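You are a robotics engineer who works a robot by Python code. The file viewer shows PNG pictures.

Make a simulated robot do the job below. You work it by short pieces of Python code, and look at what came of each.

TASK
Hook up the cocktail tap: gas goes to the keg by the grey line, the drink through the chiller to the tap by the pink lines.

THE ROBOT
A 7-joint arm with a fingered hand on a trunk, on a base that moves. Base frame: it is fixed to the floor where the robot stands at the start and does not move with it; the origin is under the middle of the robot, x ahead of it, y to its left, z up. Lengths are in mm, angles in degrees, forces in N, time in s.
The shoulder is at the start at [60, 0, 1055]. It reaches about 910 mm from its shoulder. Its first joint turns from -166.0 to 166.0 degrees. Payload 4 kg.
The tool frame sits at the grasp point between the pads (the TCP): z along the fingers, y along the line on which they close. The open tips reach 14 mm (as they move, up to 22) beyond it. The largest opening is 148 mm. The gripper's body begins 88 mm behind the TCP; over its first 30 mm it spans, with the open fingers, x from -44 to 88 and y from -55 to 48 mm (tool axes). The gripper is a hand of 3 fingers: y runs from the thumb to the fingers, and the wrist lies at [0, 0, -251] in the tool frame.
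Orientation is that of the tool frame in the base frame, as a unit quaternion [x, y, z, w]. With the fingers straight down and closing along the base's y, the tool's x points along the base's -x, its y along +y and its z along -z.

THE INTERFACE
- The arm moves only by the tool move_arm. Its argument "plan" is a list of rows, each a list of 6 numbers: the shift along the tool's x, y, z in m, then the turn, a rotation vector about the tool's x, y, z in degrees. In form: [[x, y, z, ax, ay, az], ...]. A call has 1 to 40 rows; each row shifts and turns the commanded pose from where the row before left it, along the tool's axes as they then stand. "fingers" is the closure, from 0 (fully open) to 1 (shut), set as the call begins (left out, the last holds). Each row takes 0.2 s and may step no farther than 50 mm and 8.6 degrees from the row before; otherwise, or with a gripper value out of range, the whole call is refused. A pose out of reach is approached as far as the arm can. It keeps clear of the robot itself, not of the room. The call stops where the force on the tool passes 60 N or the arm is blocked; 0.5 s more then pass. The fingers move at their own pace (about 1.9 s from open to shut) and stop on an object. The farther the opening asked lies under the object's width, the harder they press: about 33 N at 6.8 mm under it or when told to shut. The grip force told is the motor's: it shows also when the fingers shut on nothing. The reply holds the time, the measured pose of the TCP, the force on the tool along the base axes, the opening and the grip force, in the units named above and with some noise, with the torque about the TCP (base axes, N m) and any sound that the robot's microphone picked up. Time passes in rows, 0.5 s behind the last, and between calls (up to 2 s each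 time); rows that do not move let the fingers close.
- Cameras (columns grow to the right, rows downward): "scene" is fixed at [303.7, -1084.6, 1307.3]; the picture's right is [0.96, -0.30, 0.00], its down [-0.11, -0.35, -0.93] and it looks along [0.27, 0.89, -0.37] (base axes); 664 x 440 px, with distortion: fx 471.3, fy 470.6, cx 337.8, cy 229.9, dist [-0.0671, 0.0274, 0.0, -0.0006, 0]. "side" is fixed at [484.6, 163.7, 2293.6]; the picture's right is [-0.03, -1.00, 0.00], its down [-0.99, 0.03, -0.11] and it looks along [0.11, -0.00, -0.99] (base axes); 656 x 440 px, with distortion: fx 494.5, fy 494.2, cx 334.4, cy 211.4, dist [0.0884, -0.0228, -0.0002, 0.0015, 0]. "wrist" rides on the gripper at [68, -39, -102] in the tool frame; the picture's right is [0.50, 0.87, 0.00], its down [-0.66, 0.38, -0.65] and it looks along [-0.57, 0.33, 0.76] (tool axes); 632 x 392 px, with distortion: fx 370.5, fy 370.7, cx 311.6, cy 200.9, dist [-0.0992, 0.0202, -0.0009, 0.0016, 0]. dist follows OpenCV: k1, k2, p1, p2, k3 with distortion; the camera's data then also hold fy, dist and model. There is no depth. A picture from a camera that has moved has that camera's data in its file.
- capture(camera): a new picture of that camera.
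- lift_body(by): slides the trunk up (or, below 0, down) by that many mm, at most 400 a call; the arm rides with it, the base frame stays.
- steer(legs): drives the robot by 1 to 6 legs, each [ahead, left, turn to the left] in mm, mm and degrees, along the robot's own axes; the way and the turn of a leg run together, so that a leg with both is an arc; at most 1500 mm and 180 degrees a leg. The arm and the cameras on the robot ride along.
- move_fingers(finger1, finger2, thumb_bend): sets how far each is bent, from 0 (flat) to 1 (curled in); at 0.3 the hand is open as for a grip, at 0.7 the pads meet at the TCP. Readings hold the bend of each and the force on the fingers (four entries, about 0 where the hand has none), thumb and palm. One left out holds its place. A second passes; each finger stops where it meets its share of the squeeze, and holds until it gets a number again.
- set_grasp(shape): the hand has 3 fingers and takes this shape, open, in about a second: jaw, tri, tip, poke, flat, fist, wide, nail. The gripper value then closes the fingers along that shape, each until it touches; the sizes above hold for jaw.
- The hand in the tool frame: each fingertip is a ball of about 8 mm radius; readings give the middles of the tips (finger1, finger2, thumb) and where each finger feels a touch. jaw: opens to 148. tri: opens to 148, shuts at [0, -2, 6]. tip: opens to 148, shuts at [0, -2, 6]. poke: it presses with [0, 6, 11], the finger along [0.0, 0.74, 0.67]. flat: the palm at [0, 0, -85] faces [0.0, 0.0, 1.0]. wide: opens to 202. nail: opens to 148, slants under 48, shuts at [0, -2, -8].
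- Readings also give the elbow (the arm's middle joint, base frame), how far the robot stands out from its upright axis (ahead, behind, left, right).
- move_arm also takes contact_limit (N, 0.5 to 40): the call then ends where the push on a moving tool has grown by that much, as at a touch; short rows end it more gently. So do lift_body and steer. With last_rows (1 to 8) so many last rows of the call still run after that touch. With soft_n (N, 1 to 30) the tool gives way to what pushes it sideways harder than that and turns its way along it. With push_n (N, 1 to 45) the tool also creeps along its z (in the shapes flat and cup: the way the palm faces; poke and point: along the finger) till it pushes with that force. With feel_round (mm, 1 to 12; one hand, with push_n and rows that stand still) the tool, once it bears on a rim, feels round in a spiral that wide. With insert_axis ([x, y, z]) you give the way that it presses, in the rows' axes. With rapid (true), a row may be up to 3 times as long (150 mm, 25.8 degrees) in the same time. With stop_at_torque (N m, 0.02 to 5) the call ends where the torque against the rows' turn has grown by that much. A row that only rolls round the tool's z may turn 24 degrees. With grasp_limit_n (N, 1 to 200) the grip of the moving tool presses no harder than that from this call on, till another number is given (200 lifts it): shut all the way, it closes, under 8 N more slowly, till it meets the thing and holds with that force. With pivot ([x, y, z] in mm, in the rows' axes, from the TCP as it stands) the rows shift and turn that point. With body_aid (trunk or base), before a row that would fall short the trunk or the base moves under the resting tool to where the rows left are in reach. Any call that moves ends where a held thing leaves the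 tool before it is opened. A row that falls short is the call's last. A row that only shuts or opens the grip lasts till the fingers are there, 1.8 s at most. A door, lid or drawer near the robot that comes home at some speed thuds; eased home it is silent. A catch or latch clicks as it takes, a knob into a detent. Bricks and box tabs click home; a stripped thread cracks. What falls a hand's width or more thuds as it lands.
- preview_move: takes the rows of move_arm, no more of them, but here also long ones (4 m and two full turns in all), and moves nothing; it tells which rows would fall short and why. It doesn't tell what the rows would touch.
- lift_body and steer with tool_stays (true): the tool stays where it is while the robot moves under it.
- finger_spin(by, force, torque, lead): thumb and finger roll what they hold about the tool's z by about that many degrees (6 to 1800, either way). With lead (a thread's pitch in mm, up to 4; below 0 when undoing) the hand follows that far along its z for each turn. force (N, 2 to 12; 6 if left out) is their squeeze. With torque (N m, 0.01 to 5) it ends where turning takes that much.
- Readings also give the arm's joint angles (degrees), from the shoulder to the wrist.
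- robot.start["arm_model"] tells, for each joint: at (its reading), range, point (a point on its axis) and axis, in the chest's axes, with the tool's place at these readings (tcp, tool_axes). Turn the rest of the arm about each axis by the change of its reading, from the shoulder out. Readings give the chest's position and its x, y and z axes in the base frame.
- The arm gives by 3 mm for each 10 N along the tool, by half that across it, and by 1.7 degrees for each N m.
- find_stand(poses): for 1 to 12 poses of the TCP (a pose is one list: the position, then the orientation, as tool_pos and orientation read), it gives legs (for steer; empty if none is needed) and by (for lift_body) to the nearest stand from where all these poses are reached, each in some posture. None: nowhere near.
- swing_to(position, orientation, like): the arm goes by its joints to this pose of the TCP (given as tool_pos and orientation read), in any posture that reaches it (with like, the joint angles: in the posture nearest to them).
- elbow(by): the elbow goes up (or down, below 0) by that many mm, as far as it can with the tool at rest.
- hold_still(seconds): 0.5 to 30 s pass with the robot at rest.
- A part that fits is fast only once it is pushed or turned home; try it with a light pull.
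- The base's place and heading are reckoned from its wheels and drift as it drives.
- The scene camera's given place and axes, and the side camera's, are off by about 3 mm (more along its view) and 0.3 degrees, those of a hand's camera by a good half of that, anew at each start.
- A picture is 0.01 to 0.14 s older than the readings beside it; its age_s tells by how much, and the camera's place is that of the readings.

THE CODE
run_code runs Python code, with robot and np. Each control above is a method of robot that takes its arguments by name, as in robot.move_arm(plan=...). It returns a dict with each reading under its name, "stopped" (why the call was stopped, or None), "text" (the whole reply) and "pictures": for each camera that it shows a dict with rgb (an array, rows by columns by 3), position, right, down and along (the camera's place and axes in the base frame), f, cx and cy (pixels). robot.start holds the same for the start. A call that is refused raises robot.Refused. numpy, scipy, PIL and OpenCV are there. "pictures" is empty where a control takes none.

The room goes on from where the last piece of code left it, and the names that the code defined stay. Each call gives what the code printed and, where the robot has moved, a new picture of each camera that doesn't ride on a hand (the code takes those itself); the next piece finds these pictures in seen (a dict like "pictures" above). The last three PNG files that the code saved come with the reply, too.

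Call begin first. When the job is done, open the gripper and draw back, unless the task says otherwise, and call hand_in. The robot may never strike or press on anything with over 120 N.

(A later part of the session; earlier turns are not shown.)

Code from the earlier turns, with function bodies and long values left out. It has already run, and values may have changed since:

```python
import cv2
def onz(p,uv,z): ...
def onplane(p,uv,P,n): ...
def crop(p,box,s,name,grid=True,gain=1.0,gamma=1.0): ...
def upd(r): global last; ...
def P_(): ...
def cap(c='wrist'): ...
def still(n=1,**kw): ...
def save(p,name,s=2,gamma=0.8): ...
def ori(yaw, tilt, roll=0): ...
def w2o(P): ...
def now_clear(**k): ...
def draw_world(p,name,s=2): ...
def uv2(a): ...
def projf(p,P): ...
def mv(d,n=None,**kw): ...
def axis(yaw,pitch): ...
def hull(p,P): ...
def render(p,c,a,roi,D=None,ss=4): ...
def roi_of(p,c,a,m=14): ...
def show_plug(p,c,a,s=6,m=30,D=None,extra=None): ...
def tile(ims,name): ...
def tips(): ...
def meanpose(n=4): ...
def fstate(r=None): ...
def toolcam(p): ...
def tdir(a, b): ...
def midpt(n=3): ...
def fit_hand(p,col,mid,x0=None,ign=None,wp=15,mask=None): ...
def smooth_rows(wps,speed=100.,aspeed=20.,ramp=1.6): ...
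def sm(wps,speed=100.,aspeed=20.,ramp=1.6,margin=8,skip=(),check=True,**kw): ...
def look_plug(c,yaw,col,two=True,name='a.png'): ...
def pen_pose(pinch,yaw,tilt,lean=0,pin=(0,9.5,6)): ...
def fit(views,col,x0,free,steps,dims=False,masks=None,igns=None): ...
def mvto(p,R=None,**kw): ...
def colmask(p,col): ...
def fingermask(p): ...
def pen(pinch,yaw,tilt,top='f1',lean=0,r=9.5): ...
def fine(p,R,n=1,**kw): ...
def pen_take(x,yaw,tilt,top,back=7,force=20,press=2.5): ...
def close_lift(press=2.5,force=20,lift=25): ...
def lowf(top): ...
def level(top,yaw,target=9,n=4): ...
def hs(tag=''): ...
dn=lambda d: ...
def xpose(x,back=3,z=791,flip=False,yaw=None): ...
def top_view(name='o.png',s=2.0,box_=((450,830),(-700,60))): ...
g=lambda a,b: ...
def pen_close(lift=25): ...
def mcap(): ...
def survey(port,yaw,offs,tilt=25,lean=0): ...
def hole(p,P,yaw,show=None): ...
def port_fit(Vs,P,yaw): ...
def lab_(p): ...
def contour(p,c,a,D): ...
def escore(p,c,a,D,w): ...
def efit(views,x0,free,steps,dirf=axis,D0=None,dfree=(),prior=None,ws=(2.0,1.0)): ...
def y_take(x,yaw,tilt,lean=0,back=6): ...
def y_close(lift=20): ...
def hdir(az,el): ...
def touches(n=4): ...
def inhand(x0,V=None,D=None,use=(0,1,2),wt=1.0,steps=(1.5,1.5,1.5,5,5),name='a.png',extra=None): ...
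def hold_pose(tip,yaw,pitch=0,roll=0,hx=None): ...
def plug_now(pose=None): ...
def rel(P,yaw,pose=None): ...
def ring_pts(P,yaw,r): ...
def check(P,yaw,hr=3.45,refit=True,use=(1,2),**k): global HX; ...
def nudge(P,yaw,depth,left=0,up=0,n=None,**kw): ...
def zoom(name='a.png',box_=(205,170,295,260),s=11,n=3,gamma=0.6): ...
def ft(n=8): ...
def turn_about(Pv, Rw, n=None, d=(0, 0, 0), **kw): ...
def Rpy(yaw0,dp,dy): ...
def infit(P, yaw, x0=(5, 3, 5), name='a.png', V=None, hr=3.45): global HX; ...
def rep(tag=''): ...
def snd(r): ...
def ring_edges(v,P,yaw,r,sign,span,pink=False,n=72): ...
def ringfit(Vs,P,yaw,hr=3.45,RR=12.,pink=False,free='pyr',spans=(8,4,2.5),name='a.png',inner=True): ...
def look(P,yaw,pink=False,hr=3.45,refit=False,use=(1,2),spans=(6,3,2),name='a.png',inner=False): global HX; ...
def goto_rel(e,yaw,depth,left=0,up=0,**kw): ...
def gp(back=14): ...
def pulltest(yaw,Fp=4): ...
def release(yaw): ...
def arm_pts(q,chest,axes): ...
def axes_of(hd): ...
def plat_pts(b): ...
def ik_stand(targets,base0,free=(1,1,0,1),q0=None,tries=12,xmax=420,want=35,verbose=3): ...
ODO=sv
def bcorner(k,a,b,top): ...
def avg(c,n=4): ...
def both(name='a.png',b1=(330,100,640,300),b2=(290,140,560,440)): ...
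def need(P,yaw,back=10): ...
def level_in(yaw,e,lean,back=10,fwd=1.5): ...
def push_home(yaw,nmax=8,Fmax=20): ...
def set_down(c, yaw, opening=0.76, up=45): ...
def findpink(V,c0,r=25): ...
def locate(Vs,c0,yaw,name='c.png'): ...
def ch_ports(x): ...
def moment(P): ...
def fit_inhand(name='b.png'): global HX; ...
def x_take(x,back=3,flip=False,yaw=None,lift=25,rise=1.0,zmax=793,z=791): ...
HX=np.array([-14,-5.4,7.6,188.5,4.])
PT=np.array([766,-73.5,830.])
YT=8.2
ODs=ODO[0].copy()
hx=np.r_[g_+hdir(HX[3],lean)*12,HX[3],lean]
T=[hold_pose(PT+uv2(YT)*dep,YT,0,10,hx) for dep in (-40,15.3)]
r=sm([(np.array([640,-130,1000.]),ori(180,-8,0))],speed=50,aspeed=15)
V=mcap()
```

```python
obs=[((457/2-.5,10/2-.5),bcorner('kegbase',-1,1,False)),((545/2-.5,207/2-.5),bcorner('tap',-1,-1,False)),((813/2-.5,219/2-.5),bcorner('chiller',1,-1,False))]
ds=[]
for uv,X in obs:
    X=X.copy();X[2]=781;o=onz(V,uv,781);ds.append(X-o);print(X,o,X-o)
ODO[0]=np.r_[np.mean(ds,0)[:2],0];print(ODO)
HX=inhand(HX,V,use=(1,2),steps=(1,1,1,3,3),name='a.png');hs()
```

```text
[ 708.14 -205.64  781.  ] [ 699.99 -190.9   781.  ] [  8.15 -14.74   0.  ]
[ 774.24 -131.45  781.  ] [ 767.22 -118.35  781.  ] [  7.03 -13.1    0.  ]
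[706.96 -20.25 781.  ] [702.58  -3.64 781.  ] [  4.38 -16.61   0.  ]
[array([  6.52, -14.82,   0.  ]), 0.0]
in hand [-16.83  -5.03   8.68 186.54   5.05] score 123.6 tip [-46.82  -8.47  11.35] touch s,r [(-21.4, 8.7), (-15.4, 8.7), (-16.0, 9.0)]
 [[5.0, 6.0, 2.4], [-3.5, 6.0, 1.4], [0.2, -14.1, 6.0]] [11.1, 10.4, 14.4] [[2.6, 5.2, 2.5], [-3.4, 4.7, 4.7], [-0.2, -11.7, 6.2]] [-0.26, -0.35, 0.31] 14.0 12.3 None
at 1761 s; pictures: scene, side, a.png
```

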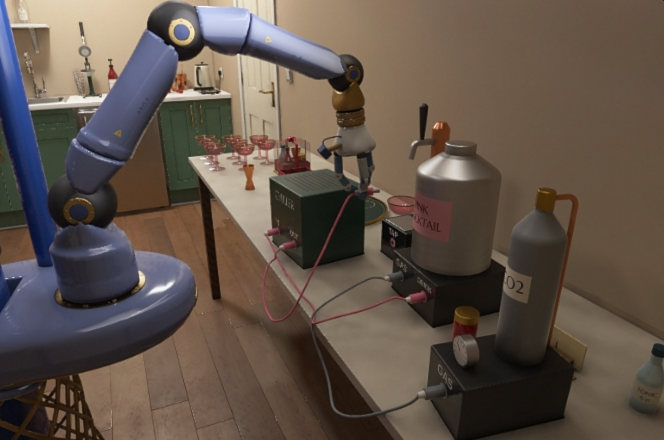

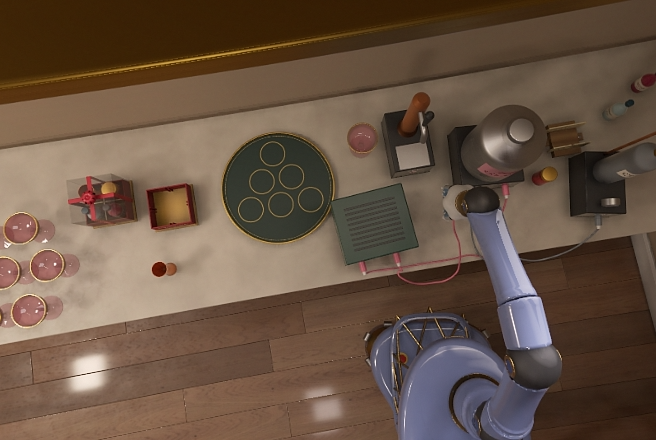

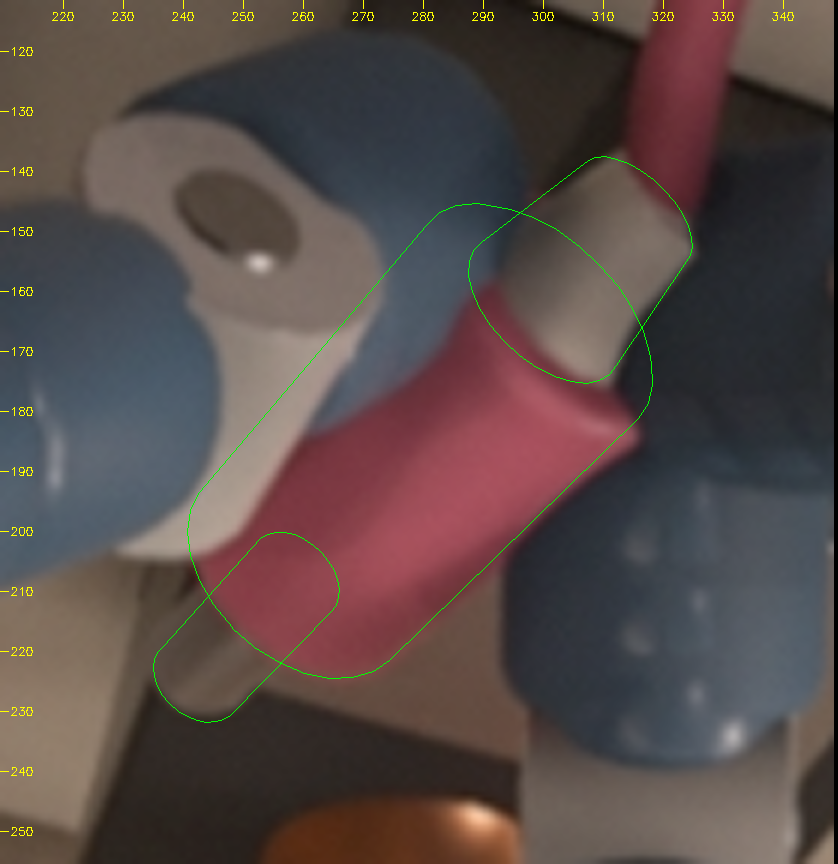

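```python
P=w2o(PT);Y=YT
p,R=hold_pose(P-uv2(Y)*55+[0,-25,40],Y,10,10)
p2,R2=hold_pose(P-uv2(Y)*40+[0,0,4],Y,10,10)
r=sm([(p,R),(p2,R2)],speed=60,aspeed=15);hs()
V=mcap();save(V,'b.png')
Pn,e=look(P,Y,pink=True,hr=4.8,refit=True,spans=(8,5,3,2));print(Pn)
```

```text
at [670.  -70.4 833.4] q [2.3, 44.4, 14.9, 89.7, -1.2, 32.0, -96.2] path [(23, 'chiller', 'palm', 2.0), (36, 'table', 'thtip', 2.0)] now [(23, 'chiller', 'palm'), (37, 'table', 'thtip')]
 [[4.0, 6.4, 1.6], [-3.5, 6.0, 1.4], [0.2, -14.1, 6.0]] [10.6, 10.4, 14.3] [[2.0, 4.9, 2.8], [-2.7, 5.4, 5.1], [-0.2, -12.4, 6.1]] None 14.0 12.3 None
ring [752.78 -61.26 830.82   8.2   12.     4.8 ] med 0.04 [72]
in hand [-17.32  -4.66   9.12 187.45   4.85] score 138.2 tip [-47.26  -8.58  11.68] touch s,r [(-20.9, 8.5), (-15.7, 8.0), (-16.3, 9.4)]
{'depth': -33.8, 'left': 1.1, 'up': 3.2, 'dyaw': -0.8, 'pitch': 9.8}
[752.78 -61.26 830.82]
at 1769 s; pictures: scene, side, b.png, a.png
```

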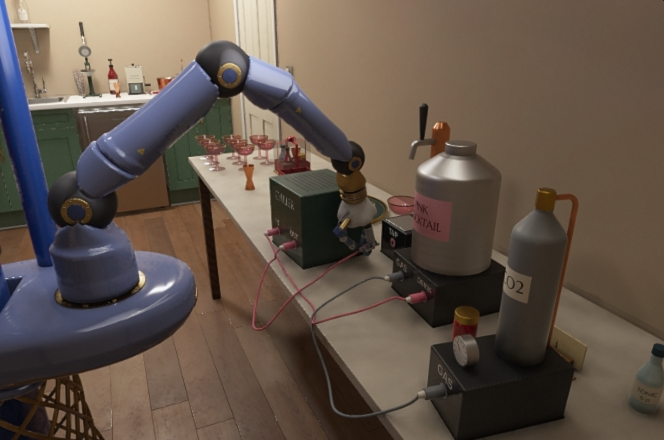

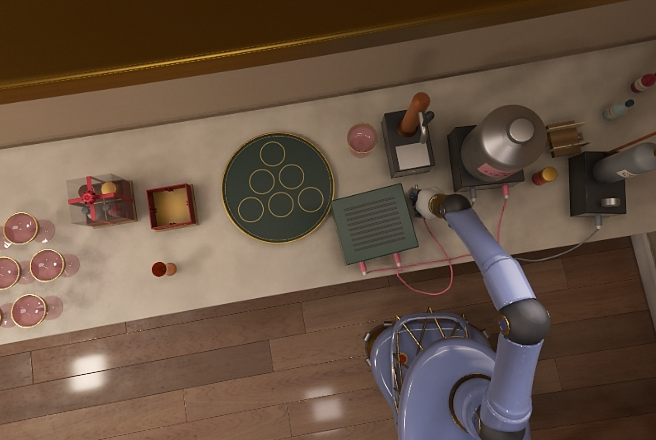

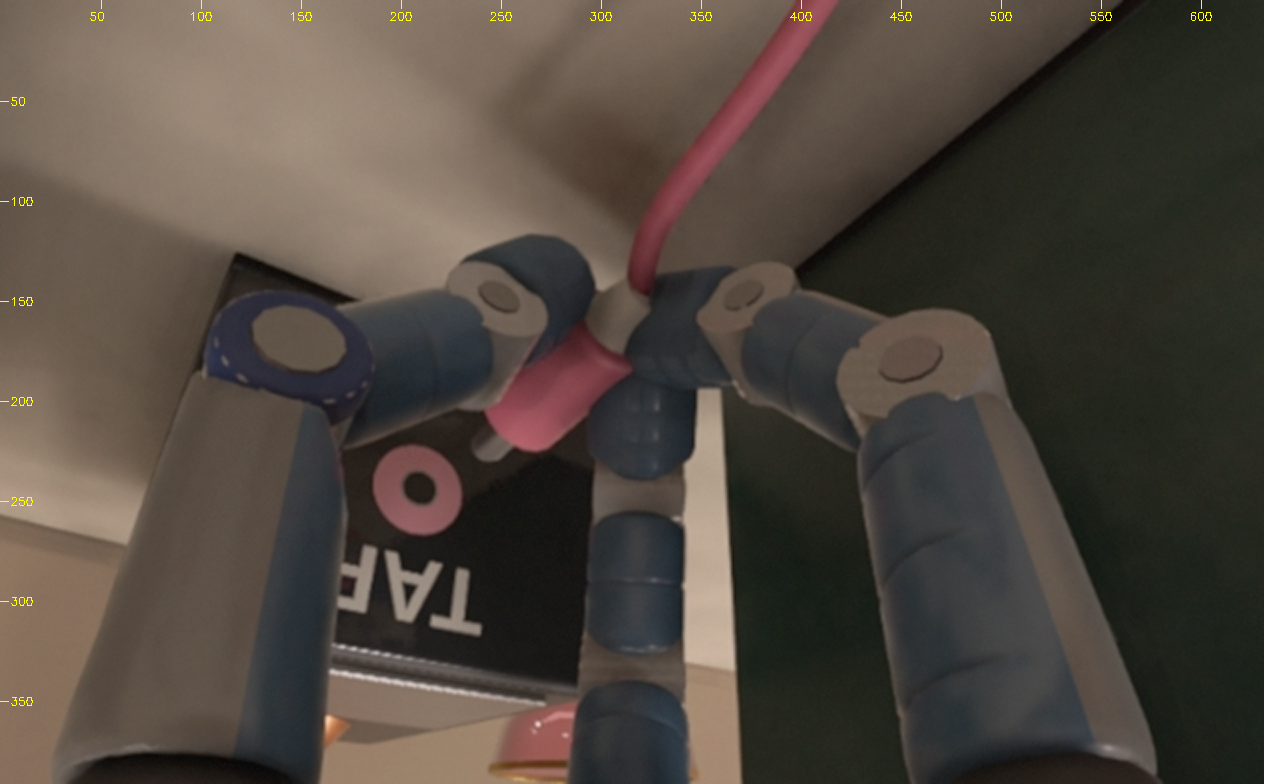

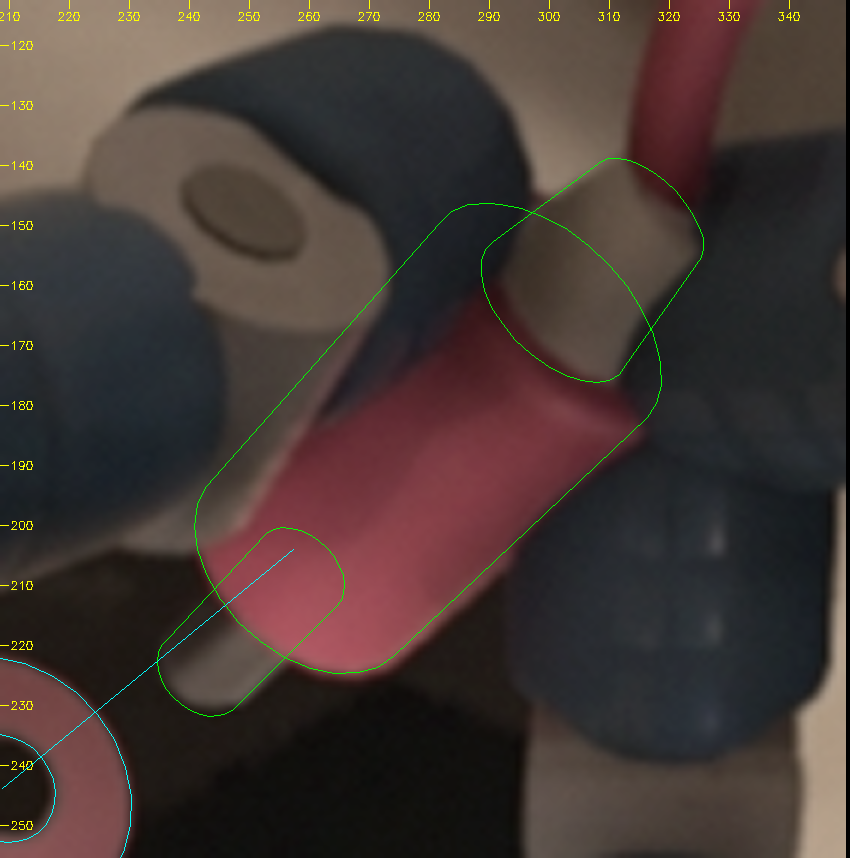

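```python
P=Pn.copy();ODO[0]=np.r_[(PT-P)[:2],0];print(ODO)
need(P,Y,back=16)
goto_rel(e,Y,-10,0,0,contact_limit=4)
still(2)
Pn,e=look(P,Y,pink=True,hr=4.8,refit=True,spans=(5,3,2));print(Pn);hs();print(now_clear())
```

```text
[array([ 13.22, -12.24,   0.  ]), 0.0]
5 [[(7, 'tap', 'f2'), (9, 'chiller', 'palm')], [(-2, 'tap', 'f2'), (10, 'chiller', 'palm')]]
12 [[(8, 'chiller', 'palm'), (14, 'tap', 'f2')], [(5, 'tap', 'f2'), (9, 'chiller', 'palm')]]
18 [[(8, 'chiller', 'palm'), (20, 'tap', 'f2')], [(8, 'chiller', 'palm'), (10, 'tap', 'f2')]]
24 [[(7, 'chiller', 'palm'), (25, 'tap', 'f2')], [(8, 'chiller', 'palm'), (15, 'tap', 'f2')]]
30 [[(6, 'chiller', 'palm'), (30, 'tap', 'f2')], [(7, 'chiller', 'palm'), (20, 'tap', 'f2')]]
move [23.71  2.31 -3.2 ] None
ring [753.57 -60.93 830.86   8.2   12.     4.8 ] med 0.05 [64]
in hand [-17.38  -4.75   8.96 186.77   6.04] score 133.3 tip [-47.3   -8.3   12.15] touch s,r [(-20.7, 8.5), (-15.9, 8.1), (-16.5, 9.3)]
{'depth': -11.1, 'left': 0.3, 'up': -0.6, 'dyaw': 0.0, 'pitch': 8.7}
[753.57 -60.93 830.86]
 [[4.0, 6.4, 1.6], [-3.5, 6.0, 1.4], [0.2, -14.1, 6.0]] [10.7, 10.6, 14.4] [[1.8, 5.1, 3.2], [-1.9, 4.8, 5.5], [-0.5, -11.7, 5.1]] [0.3, -0.56, 0.02] 13.5 12.3 None
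[(24, 'chiller', 'palm'), (30, 'tap', 'f2'), (34, 'table', 'thtip'), (64, 'kegbase', 'th')]
at 1775 s; pictures: scene, side, a.png
```

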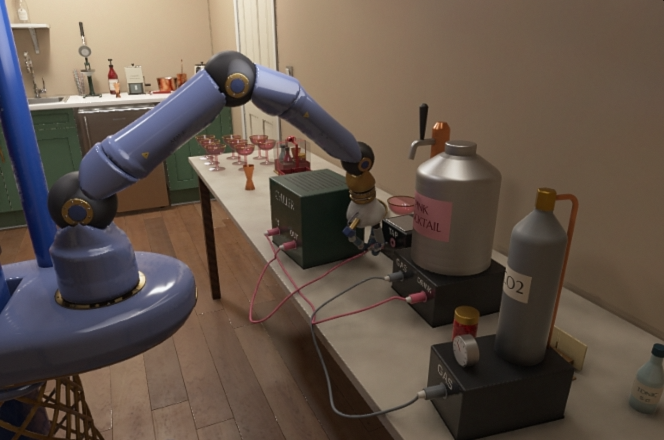

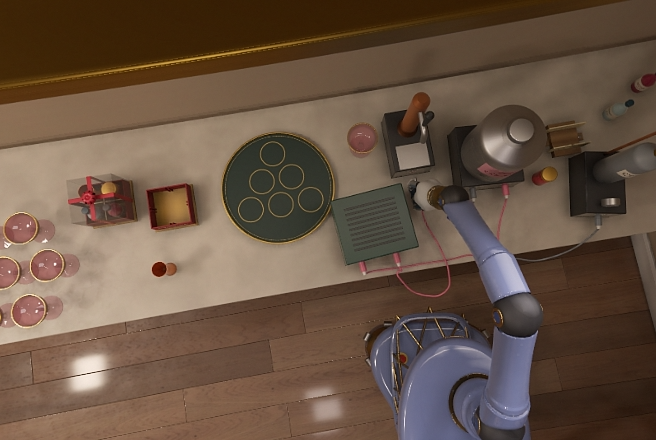

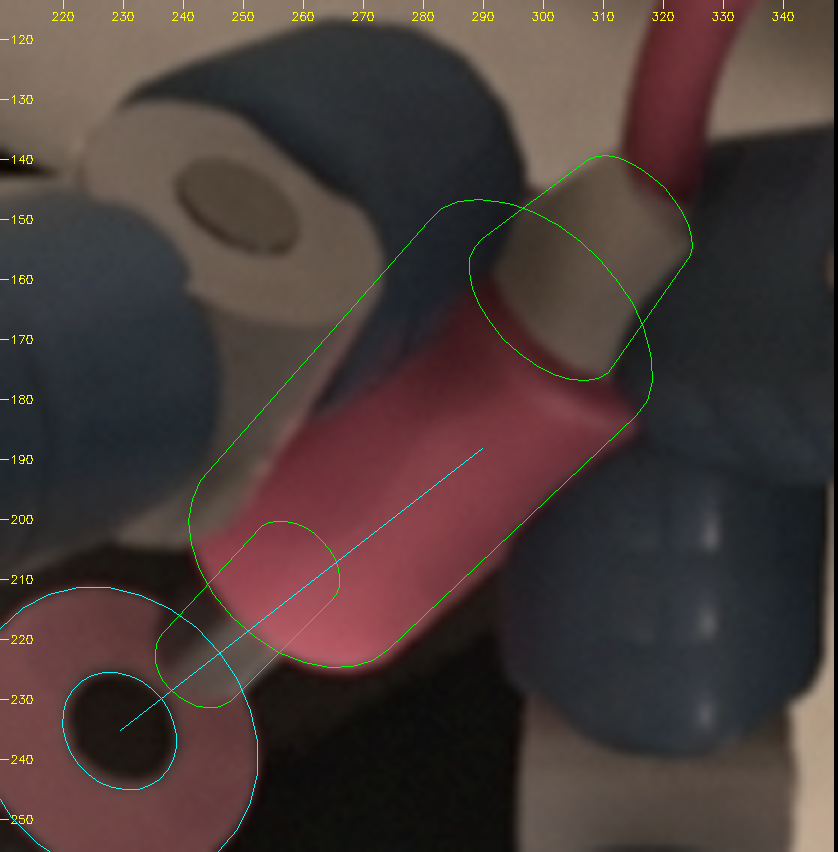

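```python
P=(P+Pn)/2
goto_rel(e,Y,-3,0,-0.2,contact_limit=4);still(2)
Pn,e=look(P,Y,pink=True,hr=4.8,refit=False,spans=(4,3,2),name='b.png')
if abs(e['left'])>0.6 or abs(e['up'])>0.7: goto_rel(e,Y,e['depth'],0,-0.2)
f0=ft(4)
r=mv(uv2(Y)*(5-e['depth']),8,contact_limit=3.5);rep('in')
Pn,e=look(P,Y,pink=True,hr=4.8,refit=False,spans=(4,3,2),name='c.png')
zoom(box_=(200,170,290,260));
```

```text
move [8.06 0.86 0.4 ] None
ring [753.59 -60.7  830.58   8.2   12.     4.8 ] med 0.06 [58]
{'depth': -3.8, 'left': -0.7, 'up': 0.2, 'dyaw': 0.0, 'pitch': 8.7}
move [-0.1   0.69 -0.4 ] None
in None [710.1 -65.  830.2] F [-0.48 -0.5  -0.01] T [ 18.   3. -23.]
 [[4.0, 6.4, 1.6], [-3.5, 6.0, 1.4], [0.2, -14.1, 6.0]] [10.7, 10.4, 14.5] [[3.1, 5.7, 3.3], [-2.7, 5.3, 4.0], [-0.2, -11.5, 5.6]] [-0.81, -0.14, -0.66] 13.9 12.3 None
ring [753.38 -60.18 830.72   8.2   12.     4.8 ] med 0.04 [47]
{'depth': 6.0, 'left': -0.0, 'up': -0.4, 'dyaw': 0.0, 'pitch': 8.7}
at 1783 s; pictures: scene, side, b.png, c.png, a.png
```

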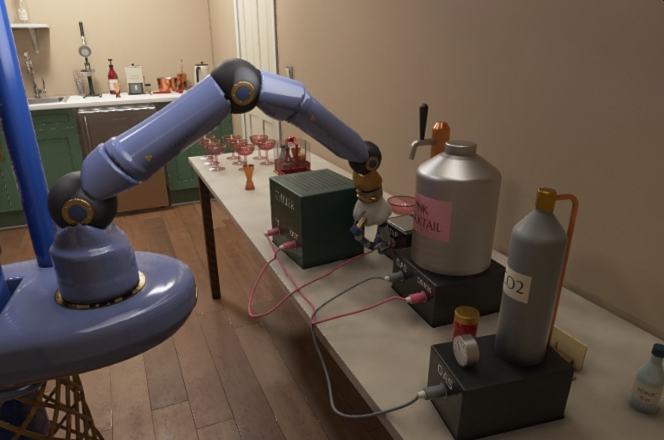

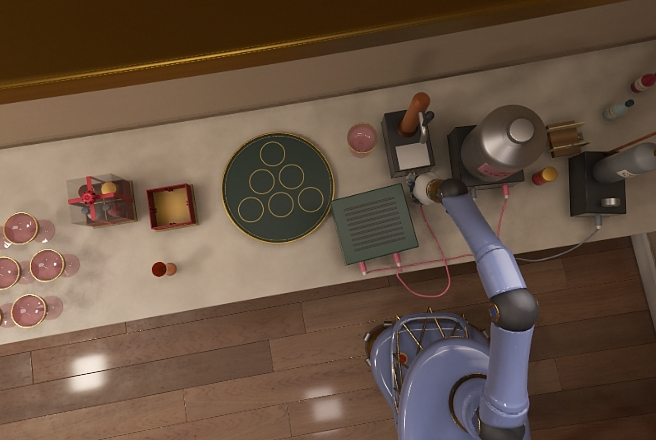

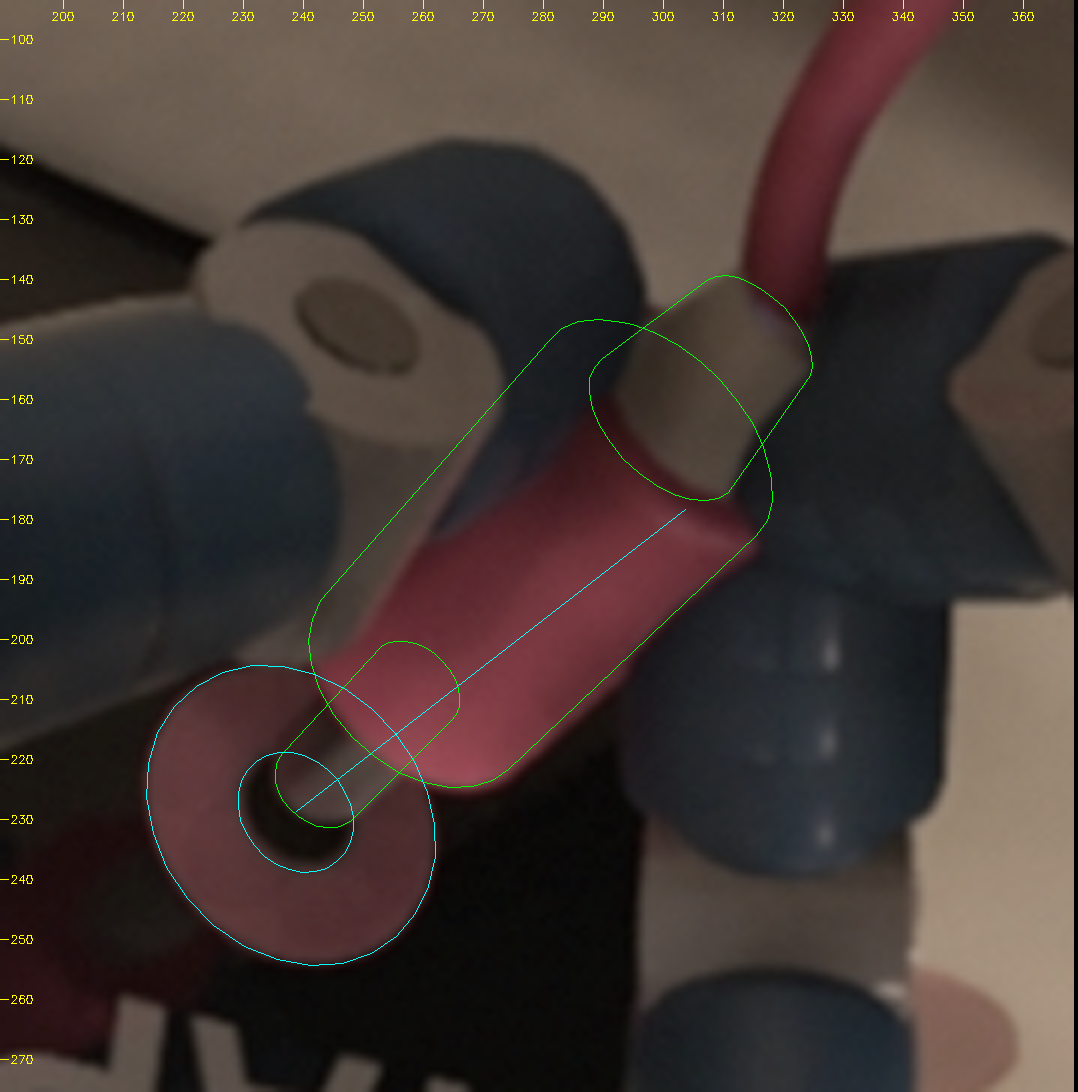

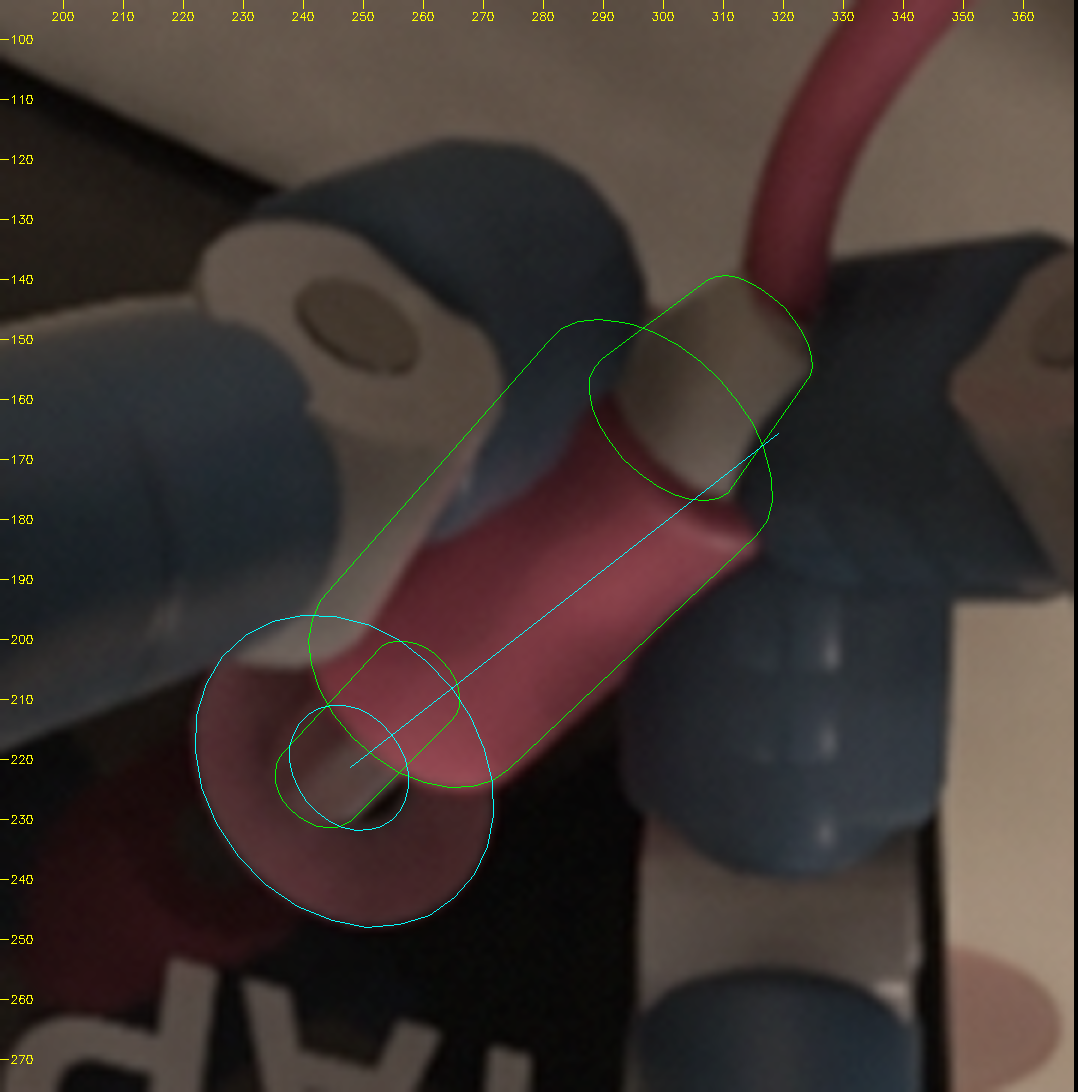

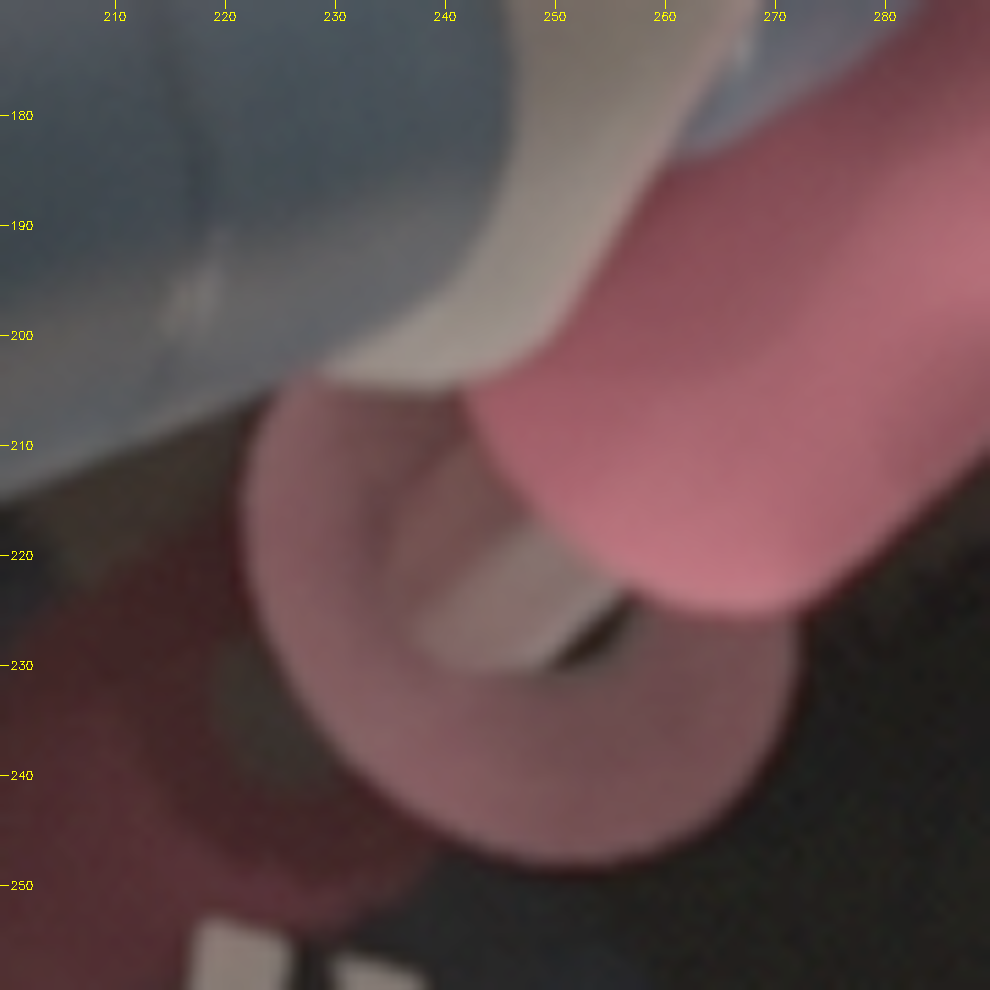

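```python
f0=ft(6)
ims=[]
for i in range(4):
    r=mv(uv2(Y)*1.5,2,contact_limit=3);F=rep('step')
    ims.append(zoom(None,box_=(215,185,285,255),s=6,n=2))
    print(rel(Pn,Y,meanpose(2)))
    if np.linalg.norm(F)>2: break
tile(ims,'a.png')
```

```text
step None [712.3 -66.4 830.4] F [-2.38  0.35 -1.03] T [ 3. 25. -3.]
 [[5.3, 5.3, 1.9], [-1.8, 8.0, 1.1], [-0.5, -13.2, 5.8]] [17.2, 16.3, 19.9] [[2.2, 5.8, 4.2], [-1.5, 5.3, 5.0], [-0.5, -11.9, 5.7]] [-2.82, -1.0, -0.57] 19.8 11.2 None
{'depth': 8.0, 'left': -1.8, 'up': -0.4, 'dyaw': -0.1, 'pitch': 8.6}
at 1787 s; pictures: scene, side, a.png
```

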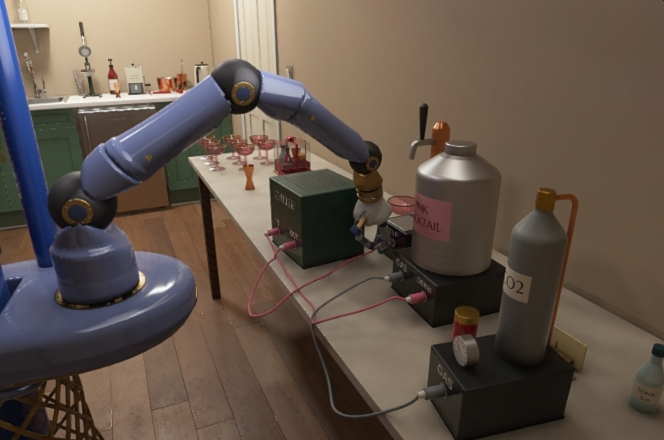

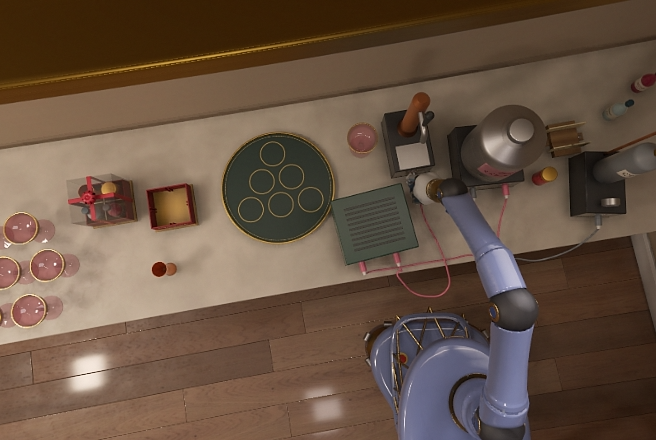

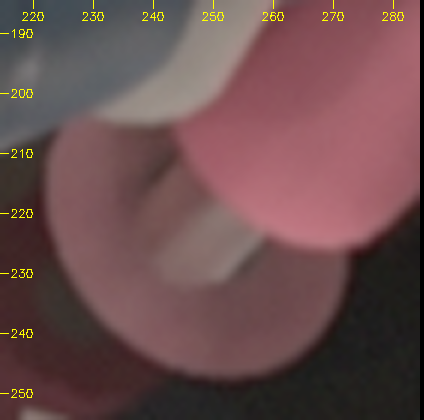

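```python
def zoom2(P,Y,name='a.png',n=8,s=12,half=36):
    Vs=[cap() for i in range(n)];V=mcap();V['rgb']=np.mean([v['rgb'].astype(float) for v in Vs],0).astype(np.uint8)
    Pn,_=ringfit([V],P,Y,hr=4.8,pink=True,free='p',name=None,spans=(4,3,2),inner=False)
    c=projf(V,Pn[None])[0];b=(int(c[0])-half,int(c[1])-half,int(c[0])+half,int(c[1])+half)
    a=crop(V,b,s,None,gain=1.7,gamma=0.9);im=a.copy()
    for rr in (12,4.8): cv2.polylines(im,[np.round((projf(V,ring_pts(Pn,Y,rr))-np.array(b[:2])+.5)*s).astype(np.int32)],True,(0,255,255),1)
    tile([a,im],name);return V,Pn
V,Pn=zoom2(P,Y)
HXo=HX.copy()
y=infit(Pn,Y,x0=(6,0,8),name='b.png',V=V,hr=4.8);HXin=HX.copy();HX=HXo
YI_=Y;moment(Pn);
```

```text
ring [755.72 -61.33 830.46   8.2   12.     4.8 ] med 0.05 [48]
depth,dyaw,pitch,off [ 4.77  1.08 10.06  0.18  0.41  0.29] score 114.0 HX [-16.86  -4.57   8.24 185.4    4.79]
F along,left,up [-2.43 -0.05 -1.13] M at hole (roll,about left,yaw) [ -5.12 -26.46  -7.81] tcp [712.3 -66.4 830.4]
at 1791 s; pictures: scene, side, a.png, b.png
```

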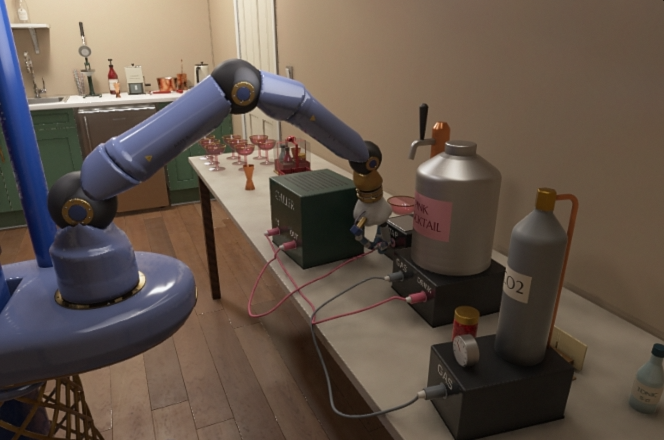

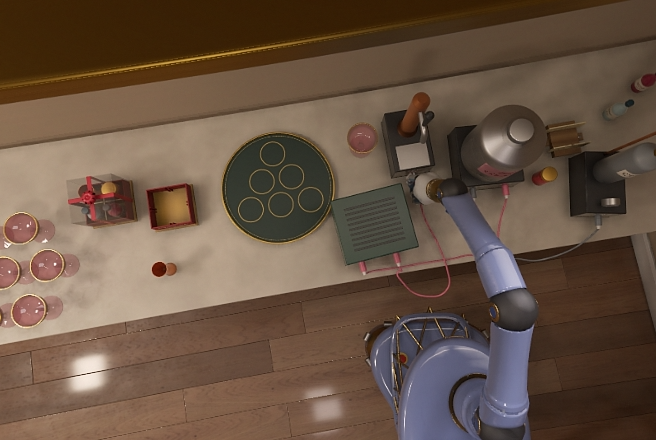

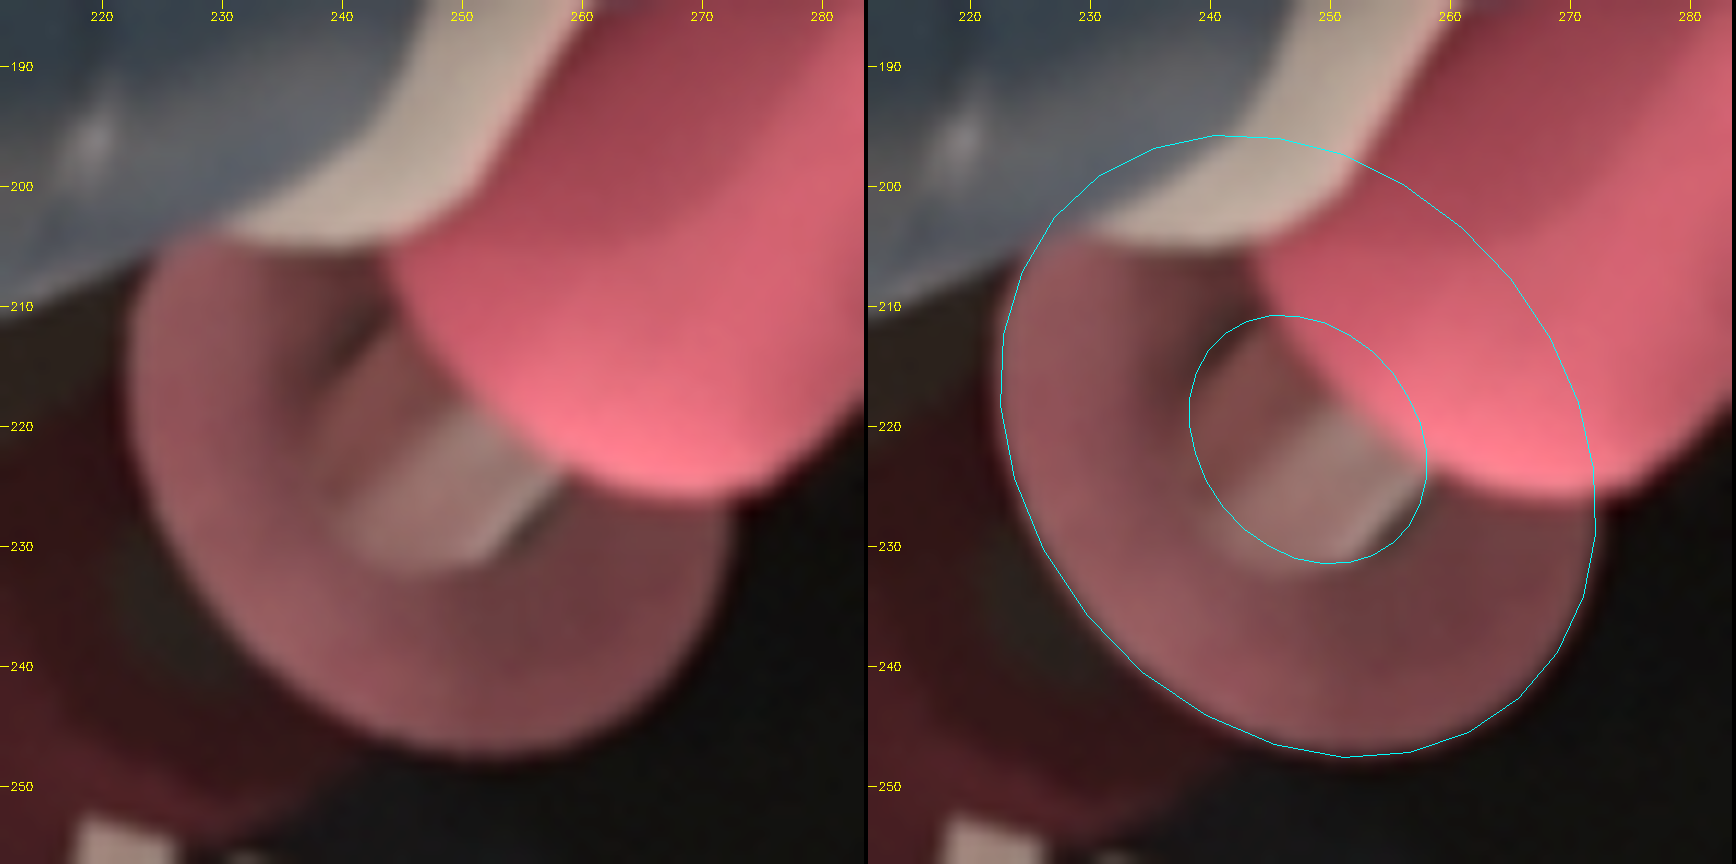

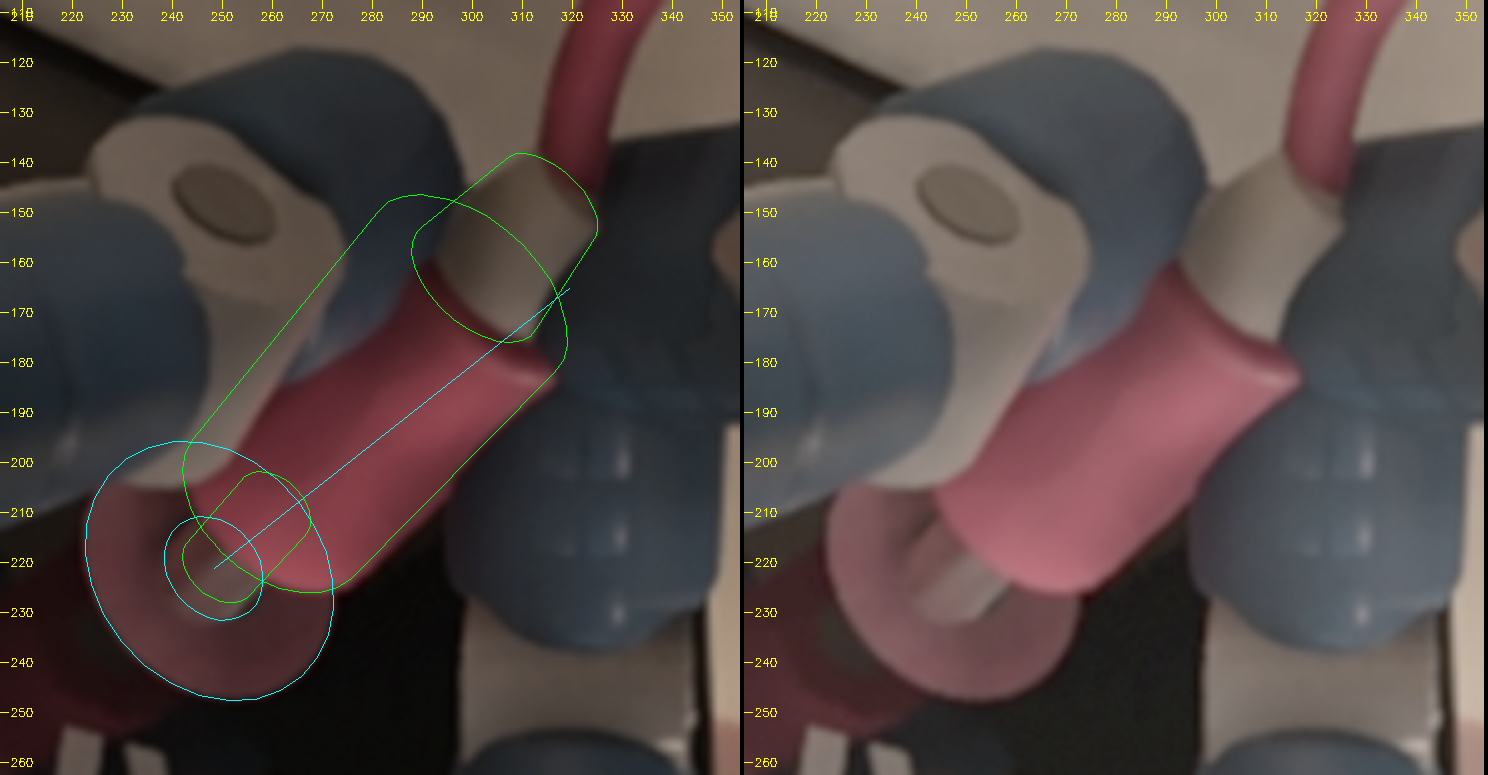

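```python
X=onplane(V,(244.5,224.5),Pn,uv2(Y));d=X-Pn;print('tip offset left,up',d@uv2(Y+90),d[2])
r=mv(-uv2(Y)*4,3);rep('back')
r=mv(-d*1.0,2);still(2);rep('shift')
V1,P1=zoom2(P,Y,'b.png',n=4)
f0=ft(4)
r=mv(uv2(Y)*8,8,contact_limit=3);rep('in')
V2,P2=zoom2(P,Y,'a.png',n=6)
print(rel(P1,Y,(V1['tool_pos'],V1['tool_R'])),rel(P2,Y,(V2['tool_pos'],V2['tool_R'])))
```

```text
tip offset left,up -1.5565401230593843 2.217309074330842
back None [709.9 -64.6 830.2] F [ 0.19 -0.25 -0.33] T [36.  5. 27.]
 [[5.3, 6.0, 1.0], [-3.1, 8.1, 0.7], [0.4, -13.8, 5.6]] [12.2, 11.3, 14.6] [[3.1, 5.3, 4.1], [-1.7, 5.5, 4.3], [0.3, -12.2, 6.0]] [-0.54, -0.03, 0.48] 14.2 10.6 None
shift None [708.4 -65.1 827. ] F [ 0.05  0.58 -0.3 ] T [ -7.  -5. -10.]
 [[5.3, 6.0, 1.0], [-3.1, 8.1, 0.7], [0.4, -13.8, 5.6]] [12.1, 11.2, 14.6] [[2.8, 5.3, 4.0], [-1.3, 5.8, 4.4], [0.9, -11.5, 6.1]] [0.22, 0.01, -0.58] 14.2 10.6 None
ring [754.84 -61.   829.53   8.2   12.     4.8 ] med 0.05 [56]
in None [714.4 -62.5 827.5] F [-0.65 -0.1   0.5 ] T [-40.  17.  19.]
 [[5.3, 6.0, 1.0], [-1.7, 7.8, 0.8], [-0.1, -12.5, 6.8]] [12.9, 12.3, 14.9] [[2.3, 4.6, 4.2], [-1.5, 6.5, 4.3], [-0.5, -11.7, 6.2]] [-0.65, -0.4, -0.13] 13.9 9.1 None
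ring [754.68 -59.36 829.83   8.2   12.     4.8 ] med 0.04 [43]
{'depth': 3.0, 'left': 1.2, 'up': -2.4, 'dyaw': 0.0, 'pitch': 8.7} {'depth': 9.2, 'left': 1.2, 'up': -2.2, 'dyaw': 0.0, 'pitch': 8.7}
at 1801 s; pictures: scene, side, b.png, a.png
```

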